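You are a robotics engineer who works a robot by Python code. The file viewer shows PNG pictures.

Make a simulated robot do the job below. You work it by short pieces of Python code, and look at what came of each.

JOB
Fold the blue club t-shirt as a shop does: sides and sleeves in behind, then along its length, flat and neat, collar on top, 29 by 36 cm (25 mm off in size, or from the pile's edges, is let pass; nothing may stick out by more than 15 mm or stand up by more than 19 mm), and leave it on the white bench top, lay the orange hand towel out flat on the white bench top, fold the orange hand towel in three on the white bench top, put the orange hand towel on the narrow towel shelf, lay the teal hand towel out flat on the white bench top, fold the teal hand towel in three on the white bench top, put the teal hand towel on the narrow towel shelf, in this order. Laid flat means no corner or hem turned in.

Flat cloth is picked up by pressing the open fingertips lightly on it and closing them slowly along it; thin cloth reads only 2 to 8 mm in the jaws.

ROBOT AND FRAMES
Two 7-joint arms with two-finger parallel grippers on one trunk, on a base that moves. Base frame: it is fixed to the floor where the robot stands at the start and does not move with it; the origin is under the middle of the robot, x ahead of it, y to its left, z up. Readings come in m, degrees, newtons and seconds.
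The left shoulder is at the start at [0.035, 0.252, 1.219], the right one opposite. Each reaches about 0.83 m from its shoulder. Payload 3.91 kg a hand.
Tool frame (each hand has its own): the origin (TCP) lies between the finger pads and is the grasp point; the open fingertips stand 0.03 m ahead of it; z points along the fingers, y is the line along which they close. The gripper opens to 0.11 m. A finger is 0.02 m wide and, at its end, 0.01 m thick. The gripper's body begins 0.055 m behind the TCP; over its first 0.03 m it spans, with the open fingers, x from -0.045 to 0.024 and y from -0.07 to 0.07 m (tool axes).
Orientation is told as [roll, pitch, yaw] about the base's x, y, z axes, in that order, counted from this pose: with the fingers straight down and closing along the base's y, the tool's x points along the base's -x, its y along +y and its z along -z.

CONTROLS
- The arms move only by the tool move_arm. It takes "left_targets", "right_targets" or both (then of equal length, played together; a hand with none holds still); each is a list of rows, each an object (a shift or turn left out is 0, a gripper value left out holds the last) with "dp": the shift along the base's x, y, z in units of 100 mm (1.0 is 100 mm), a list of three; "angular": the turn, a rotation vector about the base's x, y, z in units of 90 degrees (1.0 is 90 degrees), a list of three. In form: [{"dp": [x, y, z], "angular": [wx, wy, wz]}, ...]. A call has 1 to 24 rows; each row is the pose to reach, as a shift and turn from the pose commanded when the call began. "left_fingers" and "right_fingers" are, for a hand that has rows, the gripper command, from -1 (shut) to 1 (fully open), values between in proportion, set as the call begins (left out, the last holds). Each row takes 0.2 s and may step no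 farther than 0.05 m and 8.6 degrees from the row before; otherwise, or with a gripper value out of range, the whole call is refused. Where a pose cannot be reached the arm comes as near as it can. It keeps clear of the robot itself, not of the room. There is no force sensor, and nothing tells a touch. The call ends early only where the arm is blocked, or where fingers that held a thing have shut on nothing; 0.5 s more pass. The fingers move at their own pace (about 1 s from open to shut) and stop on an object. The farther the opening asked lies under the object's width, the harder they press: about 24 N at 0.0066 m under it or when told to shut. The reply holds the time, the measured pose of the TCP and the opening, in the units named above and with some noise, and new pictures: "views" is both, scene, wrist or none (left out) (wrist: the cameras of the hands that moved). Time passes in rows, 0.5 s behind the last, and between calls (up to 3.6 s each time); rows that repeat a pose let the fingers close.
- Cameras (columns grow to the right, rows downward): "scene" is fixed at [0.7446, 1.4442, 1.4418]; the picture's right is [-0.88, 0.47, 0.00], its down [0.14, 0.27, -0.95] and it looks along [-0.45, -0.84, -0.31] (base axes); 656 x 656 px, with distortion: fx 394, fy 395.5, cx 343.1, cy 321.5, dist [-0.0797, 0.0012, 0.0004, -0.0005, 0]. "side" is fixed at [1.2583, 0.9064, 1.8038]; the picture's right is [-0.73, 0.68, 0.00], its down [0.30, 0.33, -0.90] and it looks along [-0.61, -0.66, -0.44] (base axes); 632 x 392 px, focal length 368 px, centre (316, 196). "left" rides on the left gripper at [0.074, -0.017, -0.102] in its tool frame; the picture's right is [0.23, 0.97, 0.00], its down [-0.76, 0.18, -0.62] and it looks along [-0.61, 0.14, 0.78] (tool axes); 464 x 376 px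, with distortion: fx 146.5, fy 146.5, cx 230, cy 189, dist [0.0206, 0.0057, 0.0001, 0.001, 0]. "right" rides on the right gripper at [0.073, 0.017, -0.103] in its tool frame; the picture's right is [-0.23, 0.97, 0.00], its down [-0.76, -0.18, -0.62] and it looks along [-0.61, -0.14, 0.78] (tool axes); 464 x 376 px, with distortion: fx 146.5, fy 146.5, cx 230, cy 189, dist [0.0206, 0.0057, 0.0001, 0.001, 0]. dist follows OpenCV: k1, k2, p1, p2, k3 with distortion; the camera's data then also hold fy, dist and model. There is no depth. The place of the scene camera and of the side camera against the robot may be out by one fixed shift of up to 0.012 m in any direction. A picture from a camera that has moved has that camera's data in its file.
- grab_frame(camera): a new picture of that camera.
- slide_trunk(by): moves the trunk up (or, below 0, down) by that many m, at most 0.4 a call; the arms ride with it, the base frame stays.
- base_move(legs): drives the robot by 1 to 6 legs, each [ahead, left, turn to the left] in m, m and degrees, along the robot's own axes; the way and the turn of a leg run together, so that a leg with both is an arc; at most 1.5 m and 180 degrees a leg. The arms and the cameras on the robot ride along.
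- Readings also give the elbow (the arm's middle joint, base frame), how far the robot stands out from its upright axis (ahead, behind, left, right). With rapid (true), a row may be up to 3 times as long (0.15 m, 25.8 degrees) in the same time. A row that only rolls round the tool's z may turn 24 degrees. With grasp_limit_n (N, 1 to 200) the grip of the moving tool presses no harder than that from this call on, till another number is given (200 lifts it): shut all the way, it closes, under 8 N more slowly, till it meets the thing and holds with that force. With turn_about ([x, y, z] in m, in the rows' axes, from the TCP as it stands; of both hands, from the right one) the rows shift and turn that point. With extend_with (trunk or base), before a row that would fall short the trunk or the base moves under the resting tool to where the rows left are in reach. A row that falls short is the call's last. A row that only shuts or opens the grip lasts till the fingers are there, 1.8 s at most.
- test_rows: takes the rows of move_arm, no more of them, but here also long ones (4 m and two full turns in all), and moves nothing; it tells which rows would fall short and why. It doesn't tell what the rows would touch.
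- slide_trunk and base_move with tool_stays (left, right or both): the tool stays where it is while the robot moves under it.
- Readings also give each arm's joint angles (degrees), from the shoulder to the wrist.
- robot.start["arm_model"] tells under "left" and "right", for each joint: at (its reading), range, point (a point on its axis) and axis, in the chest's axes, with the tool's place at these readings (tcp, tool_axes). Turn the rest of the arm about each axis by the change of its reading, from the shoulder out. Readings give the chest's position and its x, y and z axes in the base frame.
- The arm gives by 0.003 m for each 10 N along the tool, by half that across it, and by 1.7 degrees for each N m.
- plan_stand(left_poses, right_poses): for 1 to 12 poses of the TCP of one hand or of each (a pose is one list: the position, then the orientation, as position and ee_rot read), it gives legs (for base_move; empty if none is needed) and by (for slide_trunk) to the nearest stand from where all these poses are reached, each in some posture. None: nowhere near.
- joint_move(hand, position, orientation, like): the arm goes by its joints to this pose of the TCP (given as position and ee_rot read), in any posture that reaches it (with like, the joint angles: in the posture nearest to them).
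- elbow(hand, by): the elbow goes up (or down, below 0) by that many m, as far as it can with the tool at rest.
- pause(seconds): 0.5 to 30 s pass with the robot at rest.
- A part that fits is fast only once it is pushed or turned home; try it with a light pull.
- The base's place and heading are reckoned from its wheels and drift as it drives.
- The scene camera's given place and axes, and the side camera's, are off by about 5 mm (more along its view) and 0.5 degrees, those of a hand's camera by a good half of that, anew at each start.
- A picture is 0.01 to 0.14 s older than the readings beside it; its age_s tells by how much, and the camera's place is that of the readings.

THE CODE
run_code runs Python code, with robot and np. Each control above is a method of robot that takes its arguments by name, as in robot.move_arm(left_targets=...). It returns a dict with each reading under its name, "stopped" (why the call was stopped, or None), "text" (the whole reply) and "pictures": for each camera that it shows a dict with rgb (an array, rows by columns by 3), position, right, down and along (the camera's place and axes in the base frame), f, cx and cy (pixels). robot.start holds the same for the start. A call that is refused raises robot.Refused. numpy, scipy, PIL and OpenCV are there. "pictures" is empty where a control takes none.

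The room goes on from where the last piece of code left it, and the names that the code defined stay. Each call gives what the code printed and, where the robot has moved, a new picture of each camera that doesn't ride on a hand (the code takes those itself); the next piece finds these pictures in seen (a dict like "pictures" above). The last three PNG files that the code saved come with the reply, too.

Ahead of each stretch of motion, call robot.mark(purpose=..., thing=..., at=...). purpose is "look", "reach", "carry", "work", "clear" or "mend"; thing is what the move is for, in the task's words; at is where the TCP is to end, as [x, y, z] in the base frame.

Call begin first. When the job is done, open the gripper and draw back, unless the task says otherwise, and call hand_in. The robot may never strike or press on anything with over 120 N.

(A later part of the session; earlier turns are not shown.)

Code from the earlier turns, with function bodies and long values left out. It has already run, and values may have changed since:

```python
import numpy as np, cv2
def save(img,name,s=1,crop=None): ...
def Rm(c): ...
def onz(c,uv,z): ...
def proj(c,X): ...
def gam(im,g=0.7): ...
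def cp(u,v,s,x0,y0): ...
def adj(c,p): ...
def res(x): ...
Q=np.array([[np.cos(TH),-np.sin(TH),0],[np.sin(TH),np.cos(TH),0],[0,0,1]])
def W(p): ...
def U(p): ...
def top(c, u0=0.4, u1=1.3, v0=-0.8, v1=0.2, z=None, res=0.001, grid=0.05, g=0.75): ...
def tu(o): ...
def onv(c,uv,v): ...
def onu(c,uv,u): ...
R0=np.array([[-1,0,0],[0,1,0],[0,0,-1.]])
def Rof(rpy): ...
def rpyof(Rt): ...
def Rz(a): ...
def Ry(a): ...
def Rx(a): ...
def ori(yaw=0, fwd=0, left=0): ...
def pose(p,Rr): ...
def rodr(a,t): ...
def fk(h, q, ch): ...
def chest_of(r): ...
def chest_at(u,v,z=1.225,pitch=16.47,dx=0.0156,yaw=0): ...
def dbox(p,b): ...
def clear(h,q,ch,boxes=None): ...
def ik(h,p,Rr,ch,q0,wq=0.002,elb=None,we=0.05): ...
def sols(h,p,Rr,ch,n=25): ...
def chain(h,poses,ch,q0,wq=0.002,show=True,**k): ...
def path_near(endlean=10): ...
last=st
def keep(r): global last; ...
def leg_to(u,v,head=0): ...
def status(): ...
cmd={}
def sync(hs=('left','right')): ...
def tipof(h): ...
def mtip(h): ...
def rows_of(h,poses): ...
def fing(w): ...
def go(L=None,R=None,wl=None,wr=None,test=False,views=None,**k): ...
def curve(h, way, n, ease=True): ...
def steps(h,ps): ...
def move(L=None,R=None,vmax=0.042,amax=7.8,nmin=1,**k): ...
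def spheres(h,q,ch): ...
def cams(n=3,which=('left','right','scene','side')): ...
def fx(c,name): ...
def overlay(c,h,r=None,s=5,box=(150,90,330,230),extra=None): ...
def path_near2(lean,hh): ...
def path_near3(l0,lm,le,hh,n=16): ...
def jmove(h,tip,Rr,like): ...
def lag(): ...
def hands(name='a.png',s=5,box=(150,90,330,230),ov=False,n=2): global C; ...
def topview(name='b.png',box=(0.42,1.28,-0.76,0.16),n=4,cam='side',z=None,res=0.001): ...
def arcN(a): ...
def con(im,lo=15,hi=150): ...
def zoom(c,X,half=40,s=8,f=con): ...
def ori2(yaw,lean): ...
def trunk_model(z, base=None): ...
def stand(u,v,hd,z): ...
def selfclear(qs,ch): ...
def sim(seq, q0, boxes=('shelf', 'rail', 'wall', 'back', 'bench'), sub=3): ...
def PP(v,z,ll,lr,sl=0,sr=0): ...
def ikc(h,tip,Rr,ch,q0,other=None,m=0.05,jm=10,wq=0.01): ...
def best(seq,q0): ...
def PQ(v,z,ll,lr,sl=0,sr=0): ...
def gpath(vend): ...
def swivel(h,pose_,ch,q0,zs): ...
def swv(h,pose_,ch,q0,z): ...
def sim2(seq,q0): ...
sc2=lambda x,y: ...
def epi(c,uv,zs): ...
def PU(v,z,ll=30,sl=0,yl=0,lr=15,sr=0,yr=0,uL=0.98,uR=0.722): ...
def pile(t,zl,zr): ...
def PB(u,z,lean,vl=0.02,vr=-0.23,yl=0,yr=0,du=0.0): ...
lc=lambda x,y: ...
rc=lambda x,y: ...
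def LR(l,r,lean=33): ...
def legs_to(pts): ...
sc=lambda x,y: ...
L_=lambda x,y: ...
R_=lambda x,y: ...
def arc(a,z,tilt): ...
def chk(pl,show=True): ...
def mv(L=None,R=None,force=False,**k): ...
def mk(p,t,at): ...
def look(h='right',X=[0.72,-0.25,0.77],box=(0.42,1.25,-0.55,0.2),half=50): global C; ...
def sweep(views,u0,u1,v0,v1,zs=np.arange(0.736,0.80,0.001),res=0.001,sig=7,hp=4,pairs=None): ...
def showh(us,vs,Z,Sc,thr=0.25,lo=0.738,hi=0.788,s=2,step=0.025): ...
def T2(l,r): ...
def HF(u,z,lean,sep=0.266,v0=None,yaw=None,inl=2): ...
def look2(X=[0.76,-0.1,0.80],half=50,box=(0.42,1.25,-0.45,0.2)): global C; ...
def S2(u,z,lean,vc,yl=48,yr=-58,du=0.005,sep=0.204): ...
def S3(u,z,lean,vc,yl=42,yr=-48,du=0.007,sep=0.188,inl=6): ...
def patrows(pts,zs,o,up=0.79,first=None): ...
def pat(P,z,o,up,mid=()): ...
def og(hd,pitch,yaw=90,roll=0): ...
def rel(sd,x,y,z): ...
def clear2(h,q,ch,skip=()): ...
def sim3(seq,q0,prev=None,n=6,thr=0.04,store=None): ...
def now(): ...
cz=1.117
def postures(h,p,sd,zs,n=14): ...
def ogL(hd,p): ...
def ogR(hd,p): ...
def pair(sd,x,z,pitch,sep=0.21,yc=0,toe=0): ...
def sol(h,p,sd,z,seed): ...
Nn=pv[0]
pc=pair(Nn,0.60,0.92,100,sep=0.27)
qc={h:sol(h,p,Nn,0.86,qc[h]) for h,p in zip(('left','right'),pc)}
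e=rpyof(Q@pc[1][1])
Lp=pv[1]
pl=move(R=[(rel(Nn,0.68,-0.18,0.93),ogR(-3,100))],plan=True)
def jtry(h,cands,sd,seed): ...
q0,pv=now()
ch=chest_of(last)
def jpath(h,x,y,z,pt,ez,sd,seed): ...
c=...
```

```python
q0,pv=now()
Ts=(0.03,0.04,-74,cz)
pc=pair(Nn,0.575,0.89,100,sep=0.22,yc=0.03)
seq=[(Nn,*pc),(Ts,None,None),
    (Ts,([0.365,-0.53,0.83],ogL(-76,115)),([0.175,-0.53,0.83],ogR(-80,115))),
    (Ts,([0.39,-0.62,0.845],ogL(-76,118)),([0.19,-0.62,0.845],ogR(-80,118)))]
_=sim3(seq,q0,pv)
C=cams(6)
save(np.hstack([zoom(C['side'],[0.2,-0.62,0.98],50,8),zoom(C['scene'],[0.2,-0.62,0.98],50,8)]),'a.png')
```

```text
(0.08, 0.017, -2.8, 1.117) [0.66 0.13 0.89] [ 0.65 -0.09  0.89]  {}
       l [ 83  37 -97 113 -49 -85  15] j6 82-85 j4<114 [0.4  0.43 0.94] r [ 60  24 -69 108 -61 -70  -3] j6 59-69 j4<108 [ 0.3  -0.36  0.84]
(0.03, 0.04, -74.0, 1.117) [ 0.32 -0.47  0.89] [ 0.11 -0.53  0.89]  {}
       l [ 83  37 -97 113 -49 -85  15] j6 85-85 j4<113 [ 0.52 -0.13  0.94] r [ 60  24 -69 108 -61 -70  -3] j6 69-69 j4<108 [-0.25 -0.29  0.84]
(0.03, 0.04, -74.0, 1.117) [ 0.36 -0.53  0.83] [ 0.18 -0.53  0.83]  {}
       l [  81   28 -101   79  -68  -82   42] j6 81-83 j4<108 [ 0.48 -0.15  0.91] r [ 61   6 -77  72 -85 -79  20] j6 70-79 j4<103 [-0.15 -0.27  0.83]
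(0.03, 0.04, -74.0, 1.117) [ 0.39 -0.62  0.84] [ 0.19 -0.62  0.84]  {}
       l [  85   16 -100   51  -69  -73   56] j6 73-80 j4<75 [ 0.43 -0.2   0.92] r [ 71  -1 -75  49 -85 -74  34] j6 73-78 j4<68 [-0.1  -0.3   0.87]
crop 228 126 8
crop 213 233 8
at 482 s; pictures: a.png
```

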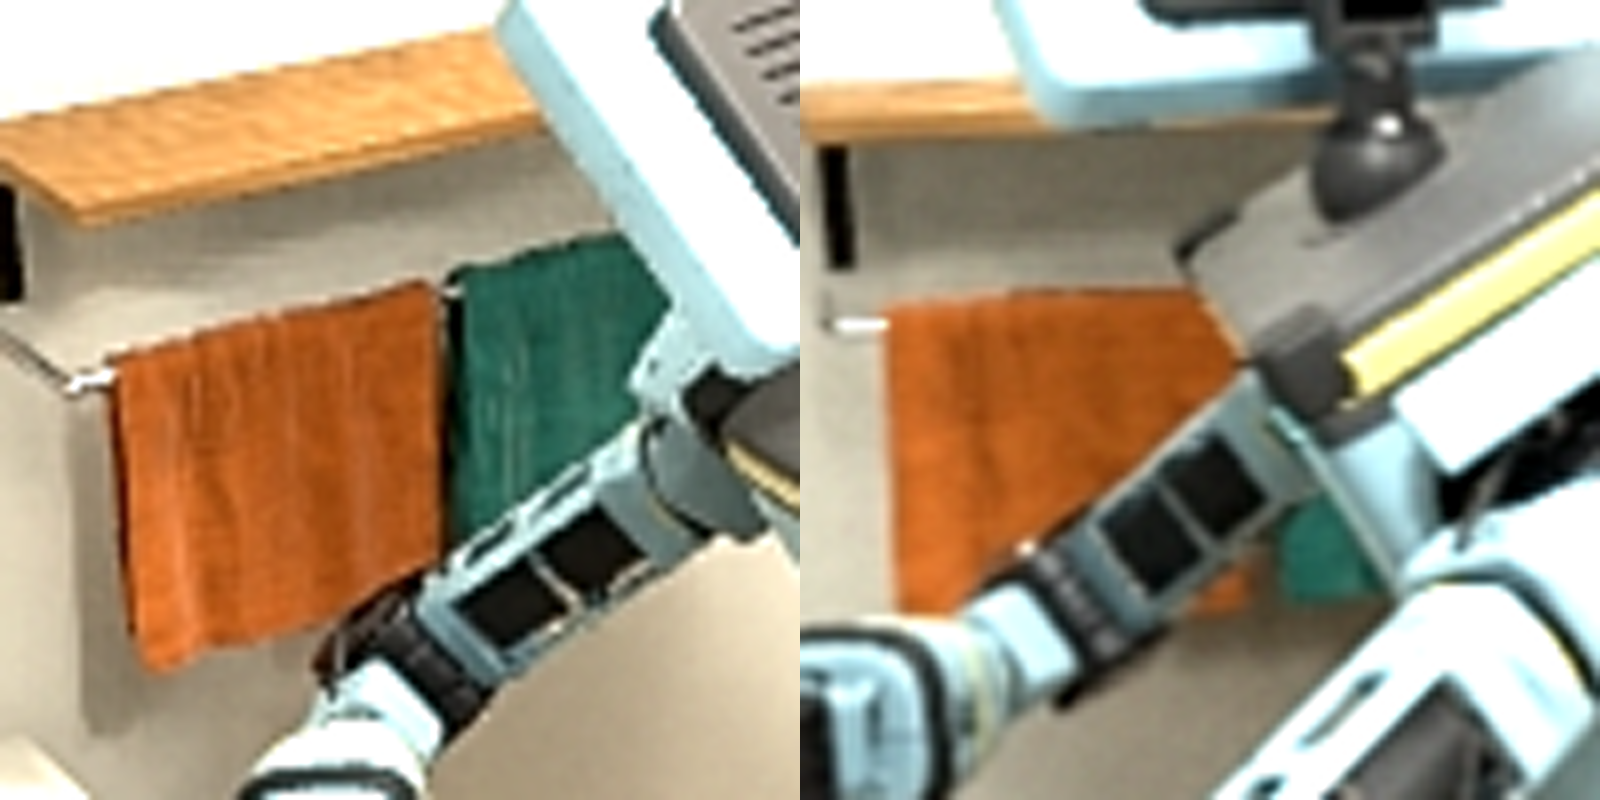

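```python
def chk(pl,show=True):
    ch=chest_of(last); q={h:np.array(last[h+'_joint angles'],float) for h in('left','right')}
    n=max(len(v) for v in pl.values()); worst={}; mx={h:np.zeros(7) for h in q}; err=0
    for i in range(n):
        for h in pl:
            tip,Rr=pl[h][i]; q[h],e,ea,el=ik(h,np.array(tip)-0.03*Rr[:,2],Rr,ch,q[h],0.002); err=max(err,e)
            mx[h]=np.maximum(mx[h],np.abs(q[h]))
            for k,v in clear2(h,q[h],ch).items(): worst[h[0]+k]=min(worst.get(h[0]+k,9),v)
        for k,v in selfclear(q,ch).items(): worst[k]=min(worst.get(k,9),v)
    ok=err<0.002 and all(mx[h][5]<=110.5 and mx[h][3]<=141.5 and mx[h][2]<=143 for h in pl) and all(v>=(0.003 if 'benchH' in k else 0.02) for k,v in worst.items())
    if show: print('rows',n,'ok',ok,'err',round(err,4),{h:(mx[h].round().astype(int).tolist(),q[h].round().astype(int).tolist()) for h in pl},{k:v for k,v in worst.items() if v<0.04})
    return ok
r=mv(L=[pc[0]],R=[pc[1]])
if r:
    r=keep(robot.base_move(legs=legs_to([Ts[:3]]))); sync(); print(r['stopped']); status()
    A1=cams(6)
    save(gam(np.hstack([A1['left']['rgb'],A1['right']['rgb']]),0.7),'a.png',2)
```

```text
rows 4 ok True err 0.0 {'left': ([87, 37, 97, 115, 50, 85, 14], [84, 37, -97, 113, -50, -85, 14]), 'right': ([66, 34, 69, 109, 61, 70, 5], [60, 25, -69, 109, -61, -70, -3])} {}
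None
t 487.8 base [0.0326 0.0375] -74.0 chest [ 0.0467 -0.0114  1.1169] pitch 29.2
left tip [ 0.3275 -0.4753  0.8897] rpy [ 100.1   -0.1 -163.8] w 0.04 [ 83.  37. -96. 113. -50. -85.  14.] elb [ 0.53 -0.13  0.94] ('rail', 0.188)
right tip [ 0.1153 -0.5358  0.8895] rpy [-100.3    0.    16.1] w 0.04 [ 60.  24. -69. 108. -62. -70.  -3.] elb [-0.25 -0.29  0.84] ('rail', 0.132)
at 488 s; pictures: scene, side, a.png
```

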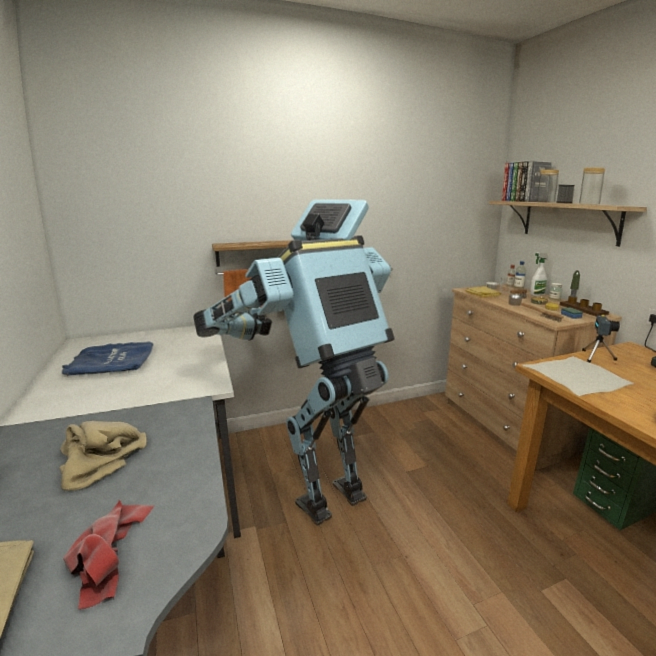

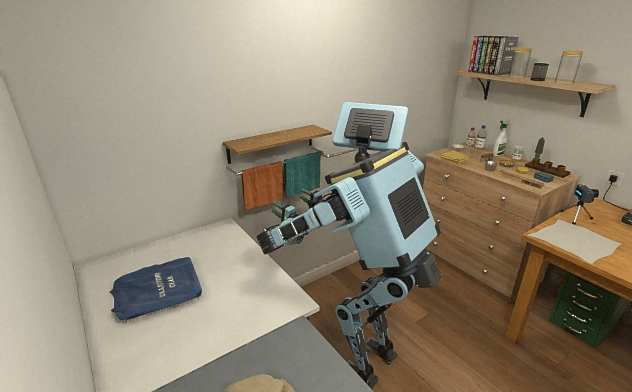

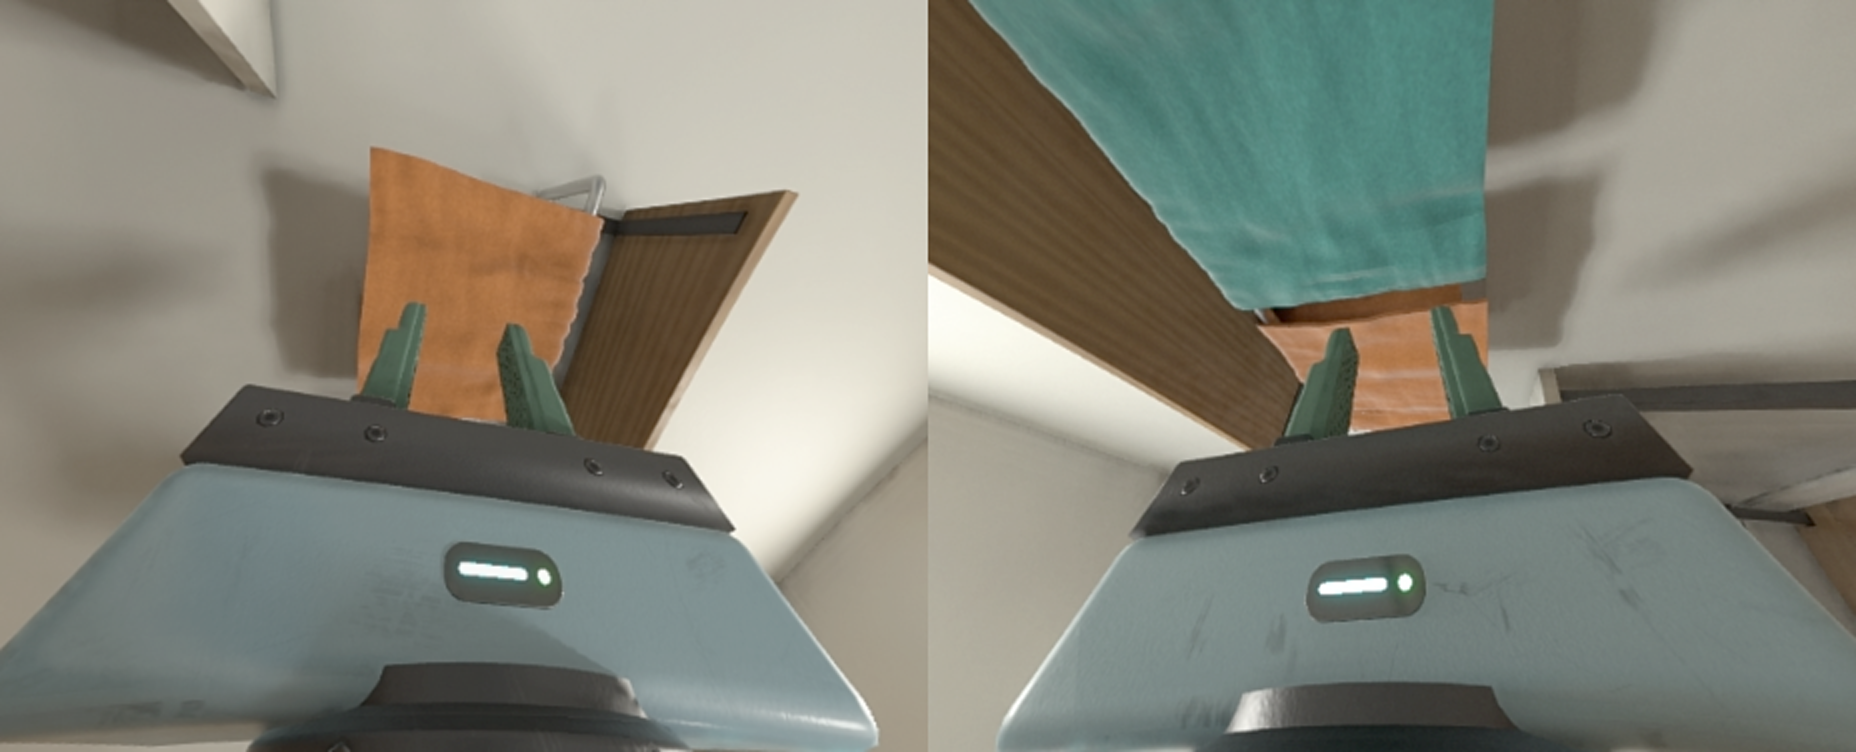

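```python
r=mv(L=[([0.368,-0.535,0.835],ogL(-77,115))],R=[([0.175,-0.545,0.822],ogR(-82,115))])
lag(); A2=cams(6); status()
def rot_view(c,h,box,s,g=0.7):
    return cv2.resize(gam(c['rgb'],g)[box[1]:box[3],box[0]:box[2]],None,fx=s,fy=s,interpolation=cv2.INTER_CUBIC)
bxh=(150,50,330,230)
save(np.hstack([rot_view(A2['left'],'left',bxh,5),rot_view(A2['right'],'right',bxh,5)]),'a.png')
save(np.hstack([rot_view(A1['left'],'left',bxh,5),rot_view(A1['right'],'right',bxh,5)]),'b.png')
```

```text
rows 3 ok True err 0.0 {'left': ([83, 36, 101, 105, 69, 82, 42], [82, 29, -101, 80, -69, -81, 42]), 'right': ([62, 19, 76, 98, 85, 81, 21], [62, 5, -76, 68, -85, -81, 21])} {'lbenchH': 0.032}
l cmd [ 0.368 -0.535  0.835] meas [ 0.3672 -0.5342  0.8352] w 0.0400 | r cmd [ 0.175 -0.545  0.822] meas [ 0.1748 -0.5452  0.8217] w 0.0400
t 489.1 base [0.0326 0.0376] -74.0 chest [ 0.0467 -0.011   1.1172] pitch 29.2
left tip [ 0.3672 -0.5342  0.8352] rpy [ 115.3    0.2 -167. ] w 0.04 [  81.   29. -100.   80.  -70.  -80.   42.] elb [ 0.49 -0.15  0.91] ('rail', 0.128)
right tip [ 0.1748 -0.5452  0.8217] rpy [-115.1    0.     8. ] w 0.04 [ 61.   4. -74.  68. -87. -79.  22.] elb [-0.14 -0.27  0.83] ('rail', 0.128)
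at 489 s; pictures: scene, side, a.png, b.png
```

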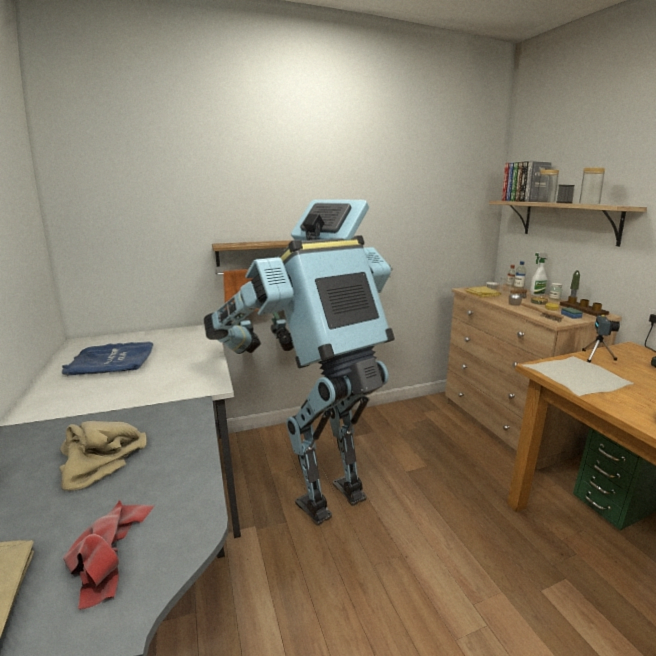

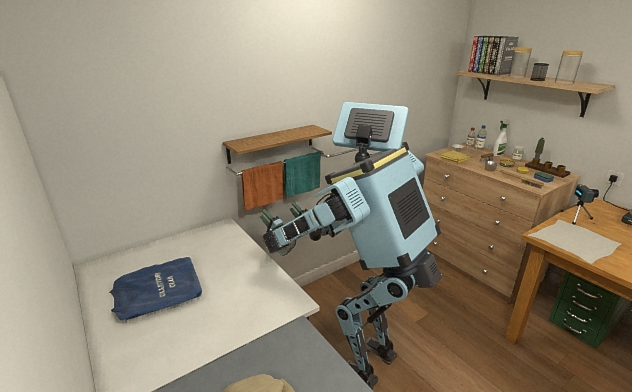

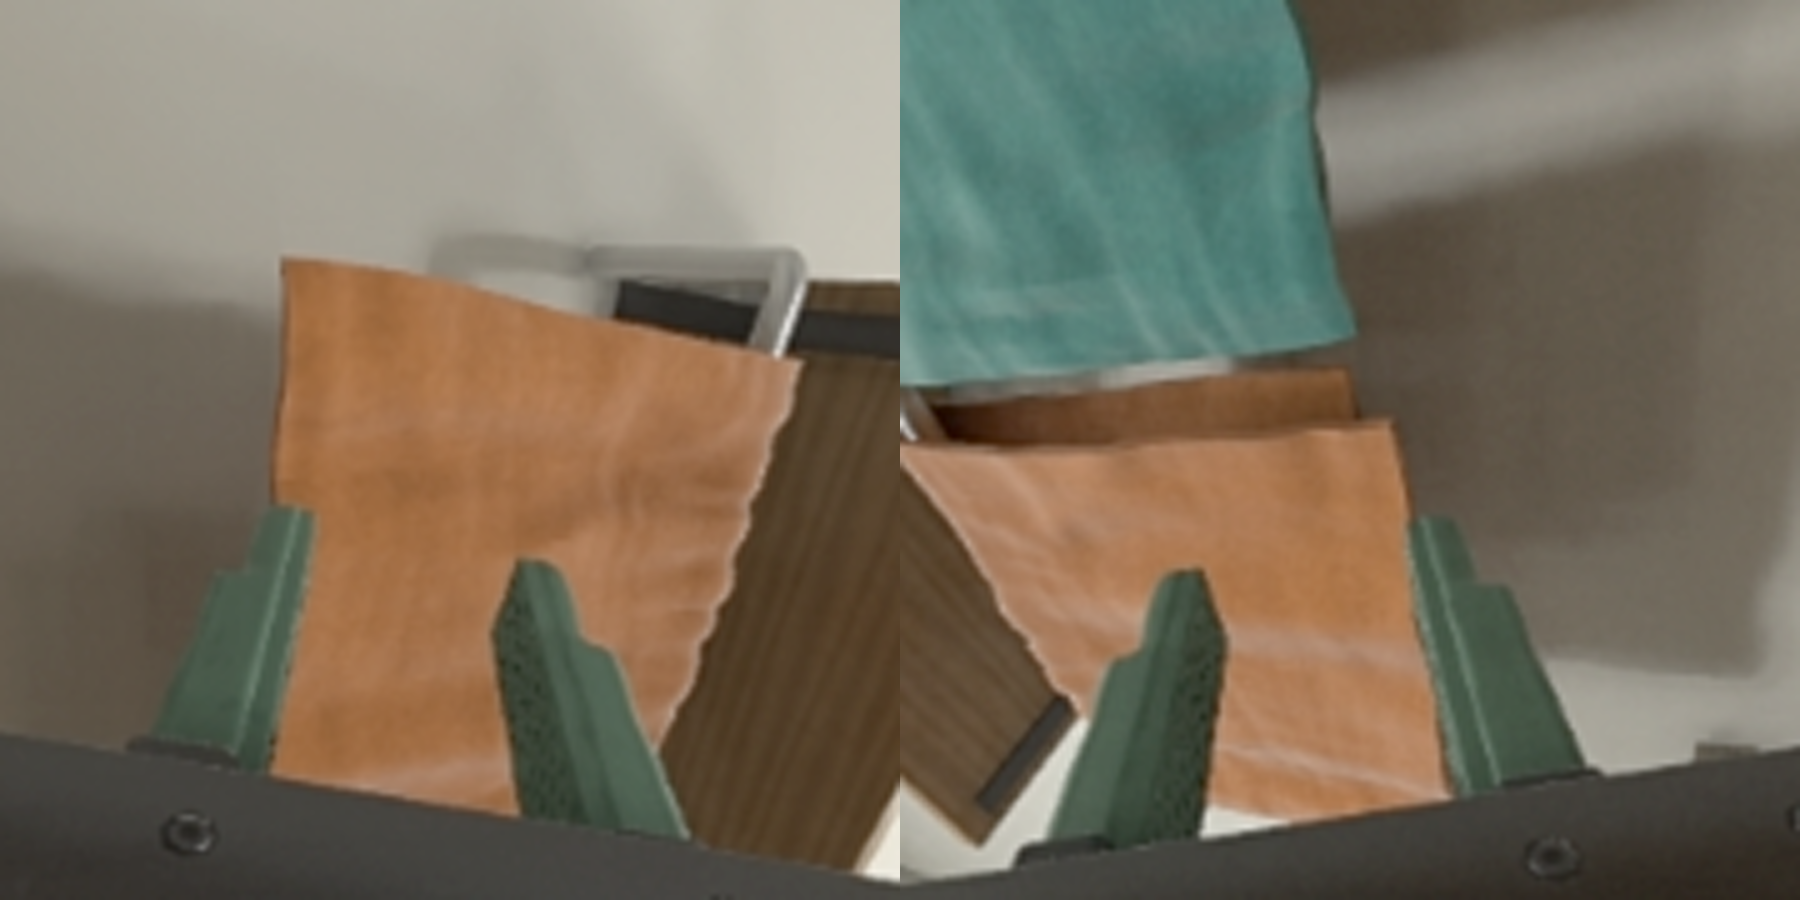

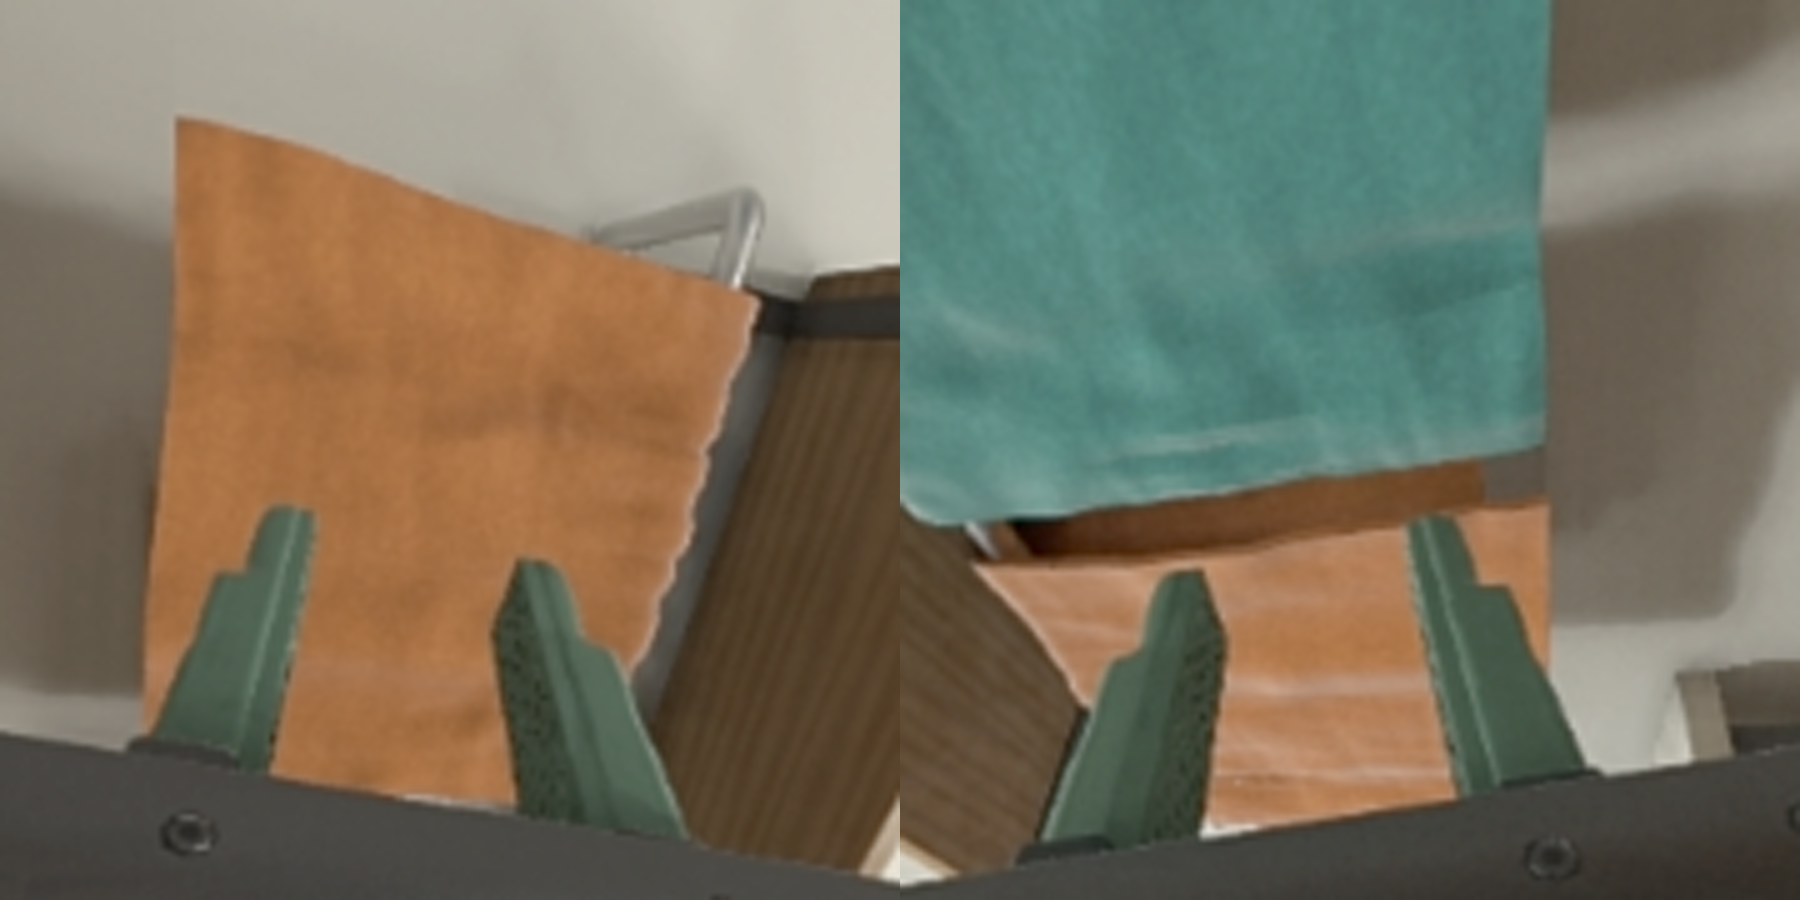

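```python
def hp(x,y,box=(150,50),s=5): 
    x=x-900 if x>=900 else x
    return cp(x,y,s,*box)
print('front left',tu([(A1['left'],hp(177,118)),(A2['left'],hp(281,257))]))
print('front right',tu([(A1['right'],hp(1547,506)),(A2['right'],hp(1393,421))]))
print('back right',tu([(A1['right'],hp(1484,455)),(A2['right'],hp(1348,368))]))
print('teal front left',tu([(A1['right'],hp(1546,442)),(A2['right'],hp(1357,334))]))
print('top left',tu([(A1['left'],hp(759,298)),(A2['left'],hp(802,362))]))
print('rail corner',tu([(A1['left'],hp(752,200)),(A2['left'],hp(795,260))]))
print('cams',[U(c['position']).round(3) for c in(A1['left'],A2['left'],A1['right'],A2['right'])])
C=cams(6,('side',)); 
save(zoom(C['side'],[0.2,-0.62,0.92],50,10),'a.png')
```

```text
front left (array([ 0.4261, -0.6173,  0.8361]), [0.0003, 0.0003])
front right (array([ 0.1887, -0.6316,  0.8386]), [0.0014, 0.0014])
back right (array([ 0.1802, -0.6515,  0.8581]), [0.0009, 0.0009])
teal front left (array([ 0.1594, -0.6255,  0.8397]), [0.0002, 0.0002])
top left (array([ 0.4214, -0.6217,  1.057 ]), [0.0001, 0.0001])
rail corner (array([ 0.455 , -0.6347,  1.0492]), [0.0004, 0.0004])
cams [array([ 0.363, -0.33 ,  0.851]), array([ 0.415, -0.405,  0.764]), array([ 0.009, -0.434,  0.852]), array([ 0.086, -0.443,  0.753])]
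crop 228 136 10
at 489 s; pictures: a.png
```

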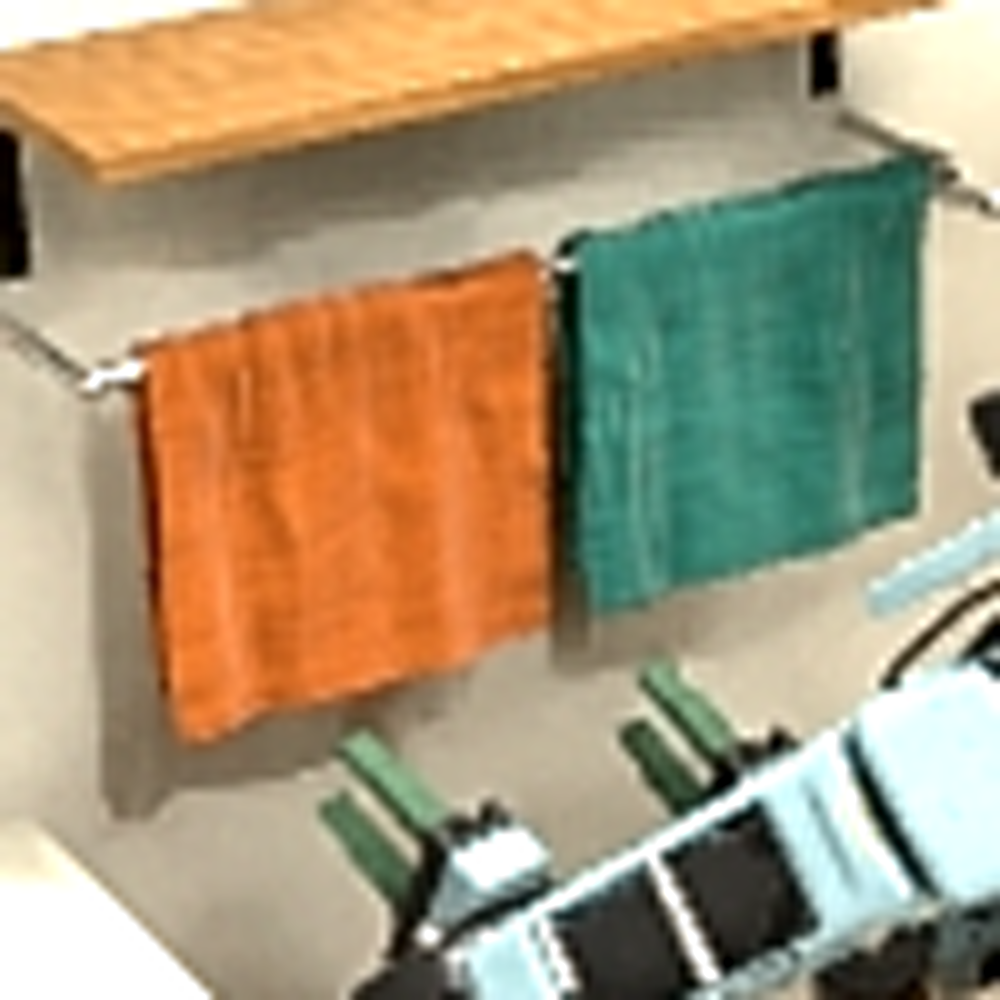

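```python
def scoop(H,R,w,depth=0.018,gap=0.0):
    d=R[:,2]; c=R[:,1]*np.sign(R[2,1]); hd=np.array([d[0],d[1],0]); hd/=np.linalg.norm(hd)
    fin=np.array(H)+depth*d+(w/2-gap)*c
    wp=[(fin-0.05*hd+[0,0,-0.022],R),(fin-0.016*hd+[0,0,-0.016],R),(fin,R)]
    ch_=np.array([c[0],c[1],0]); sh=ch_*w/2+np.array([0,0,-c[2]*w/2])
    return wp,fin,sh
RL,RR=ogL(-73,116),ogR(-84,118); w0=0.042
HL,HR=[0.407,-0.615,0.8362],[0.207,-0.630,0.8385]
wl_,fL,sL=scoop(HL,RL,w0); wr_,fR,sR=scoop(HR,RR,w0); print(fL,sL,fR,sR)
mk('reach','orange hand towel',list((fL+fR)/2))
r=mv(L=wl_,R=wr_,vmax=0.02,wl=w0,wr=w0)
lag(); A3=cams(4)
save(np.hstack([rot_view(A3['left'],'left',(170,90,300,220),7),rot_view(A3['right'],'right',(170,90,300,220),7)]),'a.png')
save(zoom(A3['side'],[0.28,-0.62,0.90],40,12),'b.png')
```

```text
[ 0.409  -0.6217  0.863 ] [-0.0027  0.0088 -0.0189] [ 0.2076 -0.636   0.8655] [-0.001   0.0098 -0.0185]
rows 7 ok True err 0.0 {'left': ([86, 28, 99, 77, 69, 79, 49], [86, 20, -96, 58, -66, -71, 49]), 'right': ([73, 6, 73, 65, 87, 79, 32], [73, -6, -71, 43, -86, -74, 31])} {'lrail': 0.036, 'lbench': 0.039, 'lbenchH': 0.024, 'rrail': 0.027, 'rchest': 0.035, 'arms': 0.037}
l cmd [ 0.409  -0.6217  0.863 ] meas [ 0.4087 -0.6203  0.8635] w 0.0429 | r cmd [ 0.2076 -0.636   0.8655] meas [ 0.2077 -0.6358  0.8652] w 0.0429
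crop 226 152 12
at 492 s; pictures: scene, side, a.png, b.png
```

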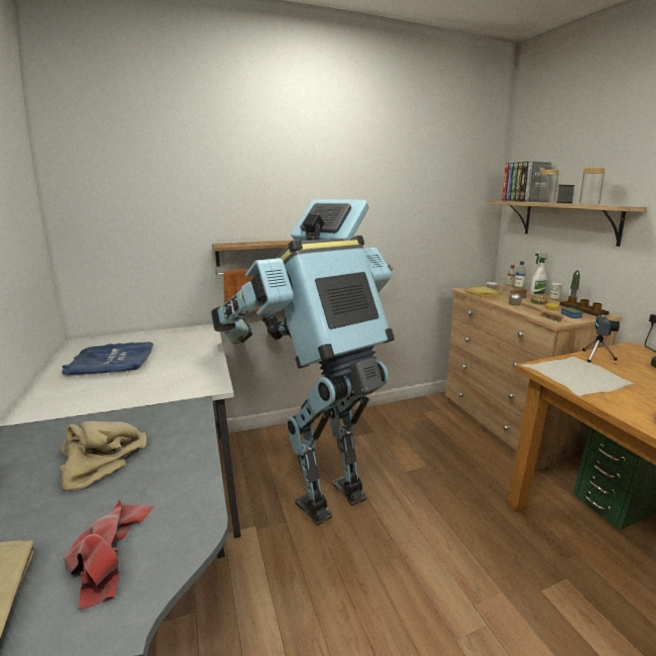

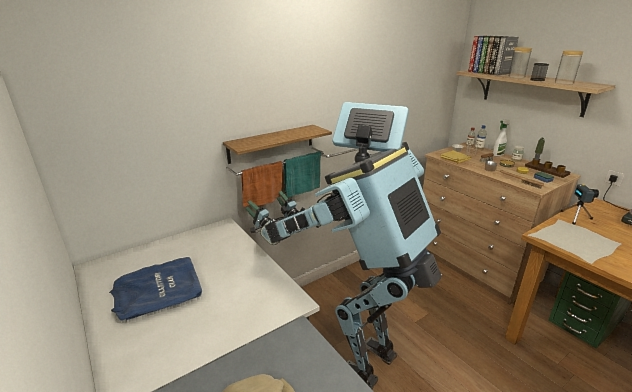

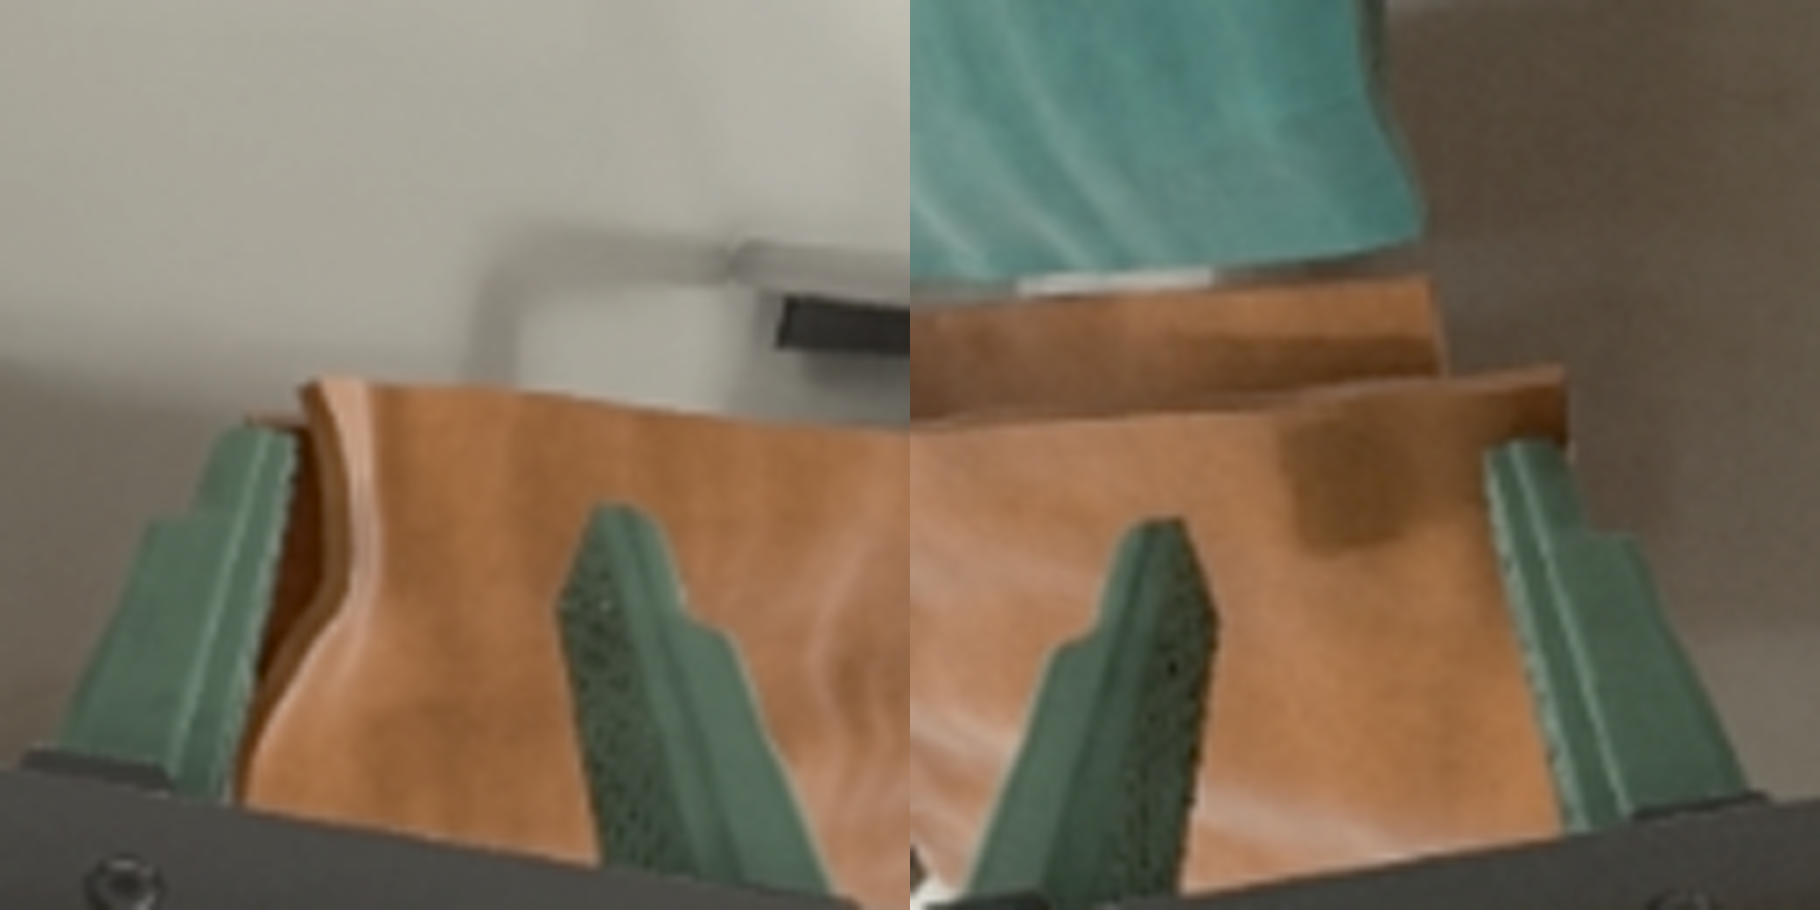

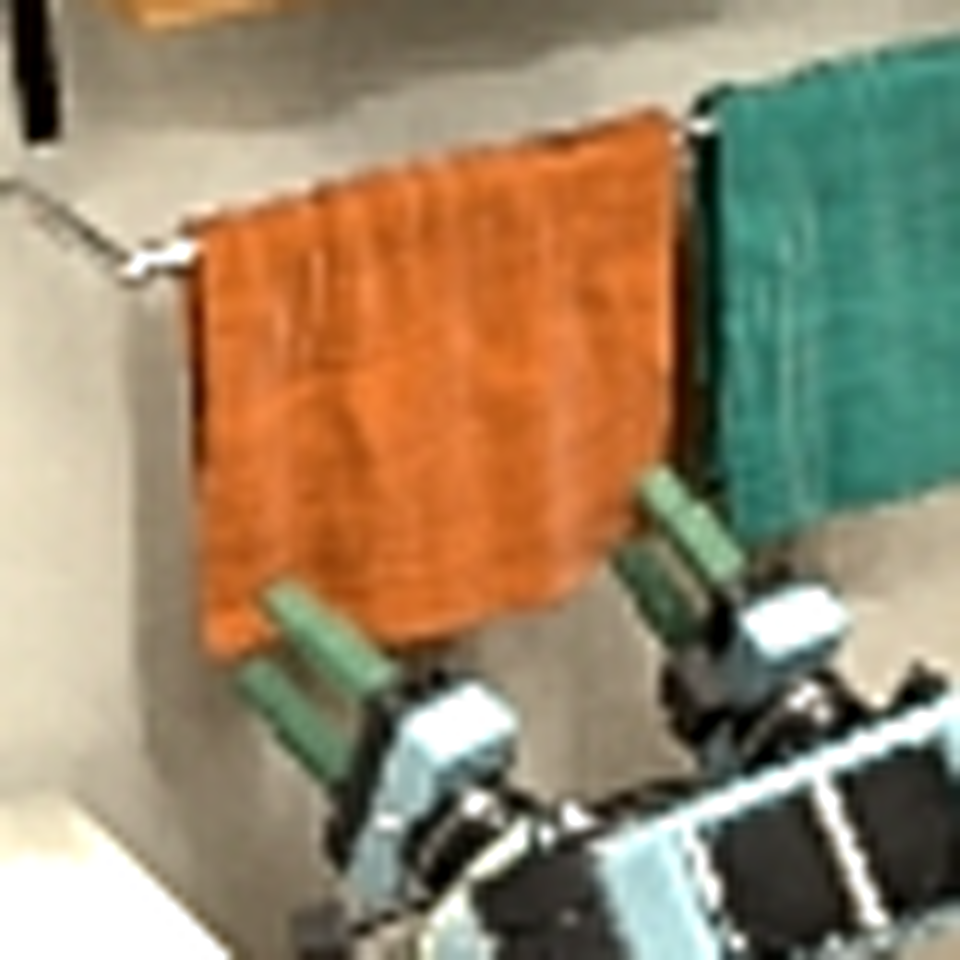

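```python
def hp7(x,y): return cp(x-910 if x>=910 else x,y,7,170,90)
def on_u(c,px,u):
    o=U(c['position']); X=U(onz(c,px,o[2]+0.1)); d=np.ravel(X)-o; return o+d*(u-o[0])/d[0]
def intool(h,X):
    Rr=cmd[h][1]; d=Rr[:,2]; c=Rr[:,1]*np.sign(Rr[2,1]); e=np.array(X)-mtip(h); return dict(depth=round(-e@d,4),up=round(e@c,4),out=round(e@Rr[:,0],4))
for u in(0.183,0.189,0.195):
    X=on_u(A3['right'],hp7(1565,368),u); print('R corner',X.round(4),intool('right',X))
    X=on_u(A3['right'],hp7(1430,280),u-0.009); print('  R back',X.round(4))
print(tu([(A1['right'],hp(1484,455)),(A2['right'],hp(1348,368)),(A3['right'],hp7(1430,280))]))
print(tu([(A1['right'],hp(1546,442)),(A2['right'],hp(1357,334)),(A3['right'],hp7(1424,238))]))
for u in(0.42,0.426,0.432):
    X=on_u(A3['left'],hp7(302,385),u); print('L corner',X.round(4),intool('left',X))
im=[]
for h in('left','right'):
    a=rot_view(A3[h],h,(170,90,300,220),7).copy(); Rr=cmd[h][1]; c=Rr[:,1]*np.sign(Rr[2,1])
    for sgn in(-1,1):
        P=[mtip(h)+sgn*0.0215*c+Rr[:,0]*x-Rr[:,2]*dd for x,dd in((0.01,0.02),(0.01,0),(-0.01,0),(-0.01,0.02))]
        uv=((proj(A3[h],W(np.array(P)) if False else np.array(P)@Q.T)-[170,90]+.5)*7).astype(np.int32); cv2.polylines(a,[uv],True,(255,255,0),1)
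    im.append(a)
save(np.hstack(im),'a.png')
```

```text
R corner [ 0.183  -0.6385  0.8323] {'depth': np.float64(0.0155), 'up': np.float64(-0.0291), 'out': np.float64(0.0248)}
  R back [ 0.174  -0.6439  0.8497]
R corner [ 0.189  -0.6488  0.8363] {'depth': np.float64(0.0039), 'up': np.float64(-0.0306), 'out': np.float64(0.02)}
  R back [ 0.18   -0.6567  0.8565]
R corner [ 0.195  -0.6592  0.8404] {'depth': np.float64(-0.0077), 'up': np.float64(-0.0322), 'out': np.float64(0.0151)}
  R back [ 0.186  -0.6695  0.8633]
(array([ 0.1807, -0.6539,  0.8576]), [0.0022, 0.0009, 0.0026])
(array([ 0.1603, -0.6261,  0.8398]), [0.0002, 0.0008, 0.001])
L corner [ 0.42   -0.6959  0.8765] {'depth': np.float64(-0.0737), 'up': np.float64(-0.0215), 'out': np.float64(-0.0114)}
L corner [ 0.426  -0.6505  0.8575] {'depth': np.float64(-0.0279), 'up': np.float64(-0.0202), 'out': np.float64(0.0077)}
L corner [ 0.432  -0.605   0.8385] {'depth': np.float64(0.018), 'up': np.float64(-0.0189), 'out': np.float64(0.0267)}
at 492 s; pictures: a.png
```

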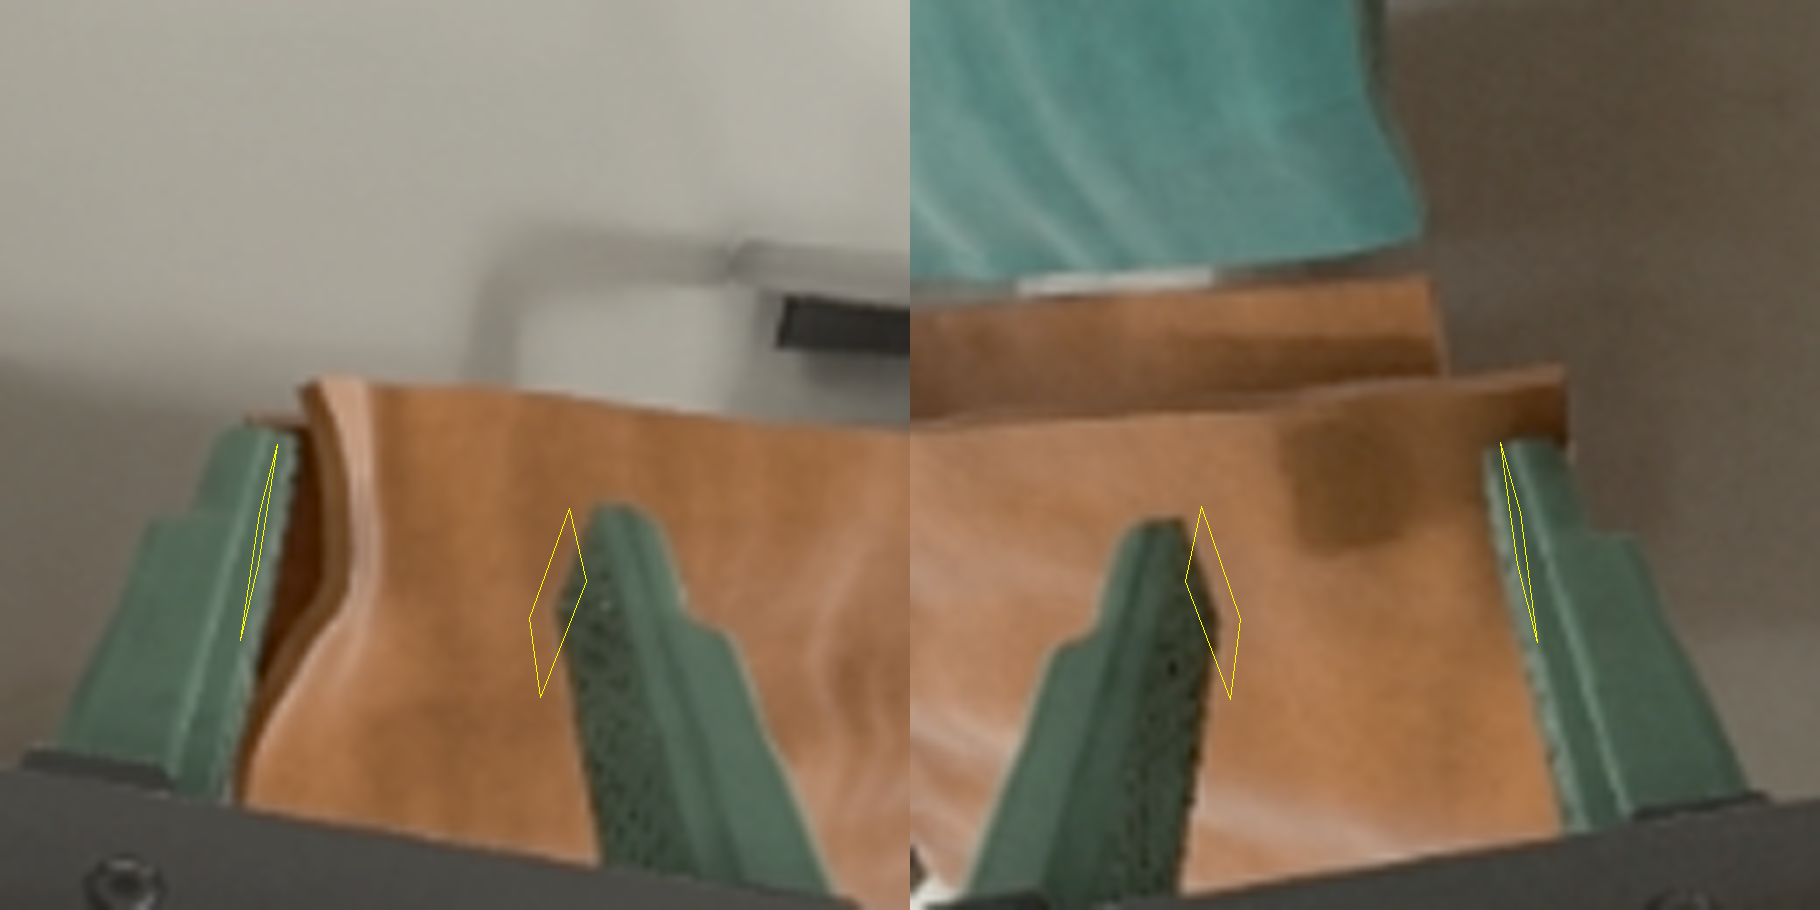

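```python
HR=[0.207,-0.633,0.8365]
_,fR,sR=scoop(HR,RR,w0,depth=0.019)
hd=np.array([RR[0,2],RR[1,2],0]); hd/=np.linalg.norm(hd)
rows=[(fR-0.018*hd+[0,0,-0.012],RR),(fR-0.026*hd+[0,0,-0.025],RR),(fR-0.024*hd+[0,0,-0.027],RR),(fR-0.010*hd+[0,0,-0.026],RR),(fR+[0,0,-0.022],RR),(fR+[0,0,-0.011],RR),(fR,RR)]
if chk({'right':rows}): r=go(R=rows)
lag(); A3=cams(4)
save(np.hstack([rot_view(A3['left'],'left',(170,90,300,220),7),rot_view(A3['right'],'right',(170,90,300,220),7)]),'a.png')
save(zoom(A3['side'],[0.28,-0.62,0.90],40,12),'b.png')
```

```text
rows 7 ok True err 0.0 {'right': ([74, 10, 72, 44, 88, 76, 39], [74, -7, -70, 42, -86, -73, 33])} {'rrail': 0.026, 'rchest': 0.027}
l cmd [ 0.409  -0.6217  0.863 ] meas [ 0.4087 -0.6203  0.8634] w 0.0429 | r cmd [ 0.2077 -0.6399  0.864 ] meas [ 0.2079 -0.6403  0.8641] w 0.0422
crop 226 152 12
at 495 s; pictures: scene, side, a.png, b.png
```

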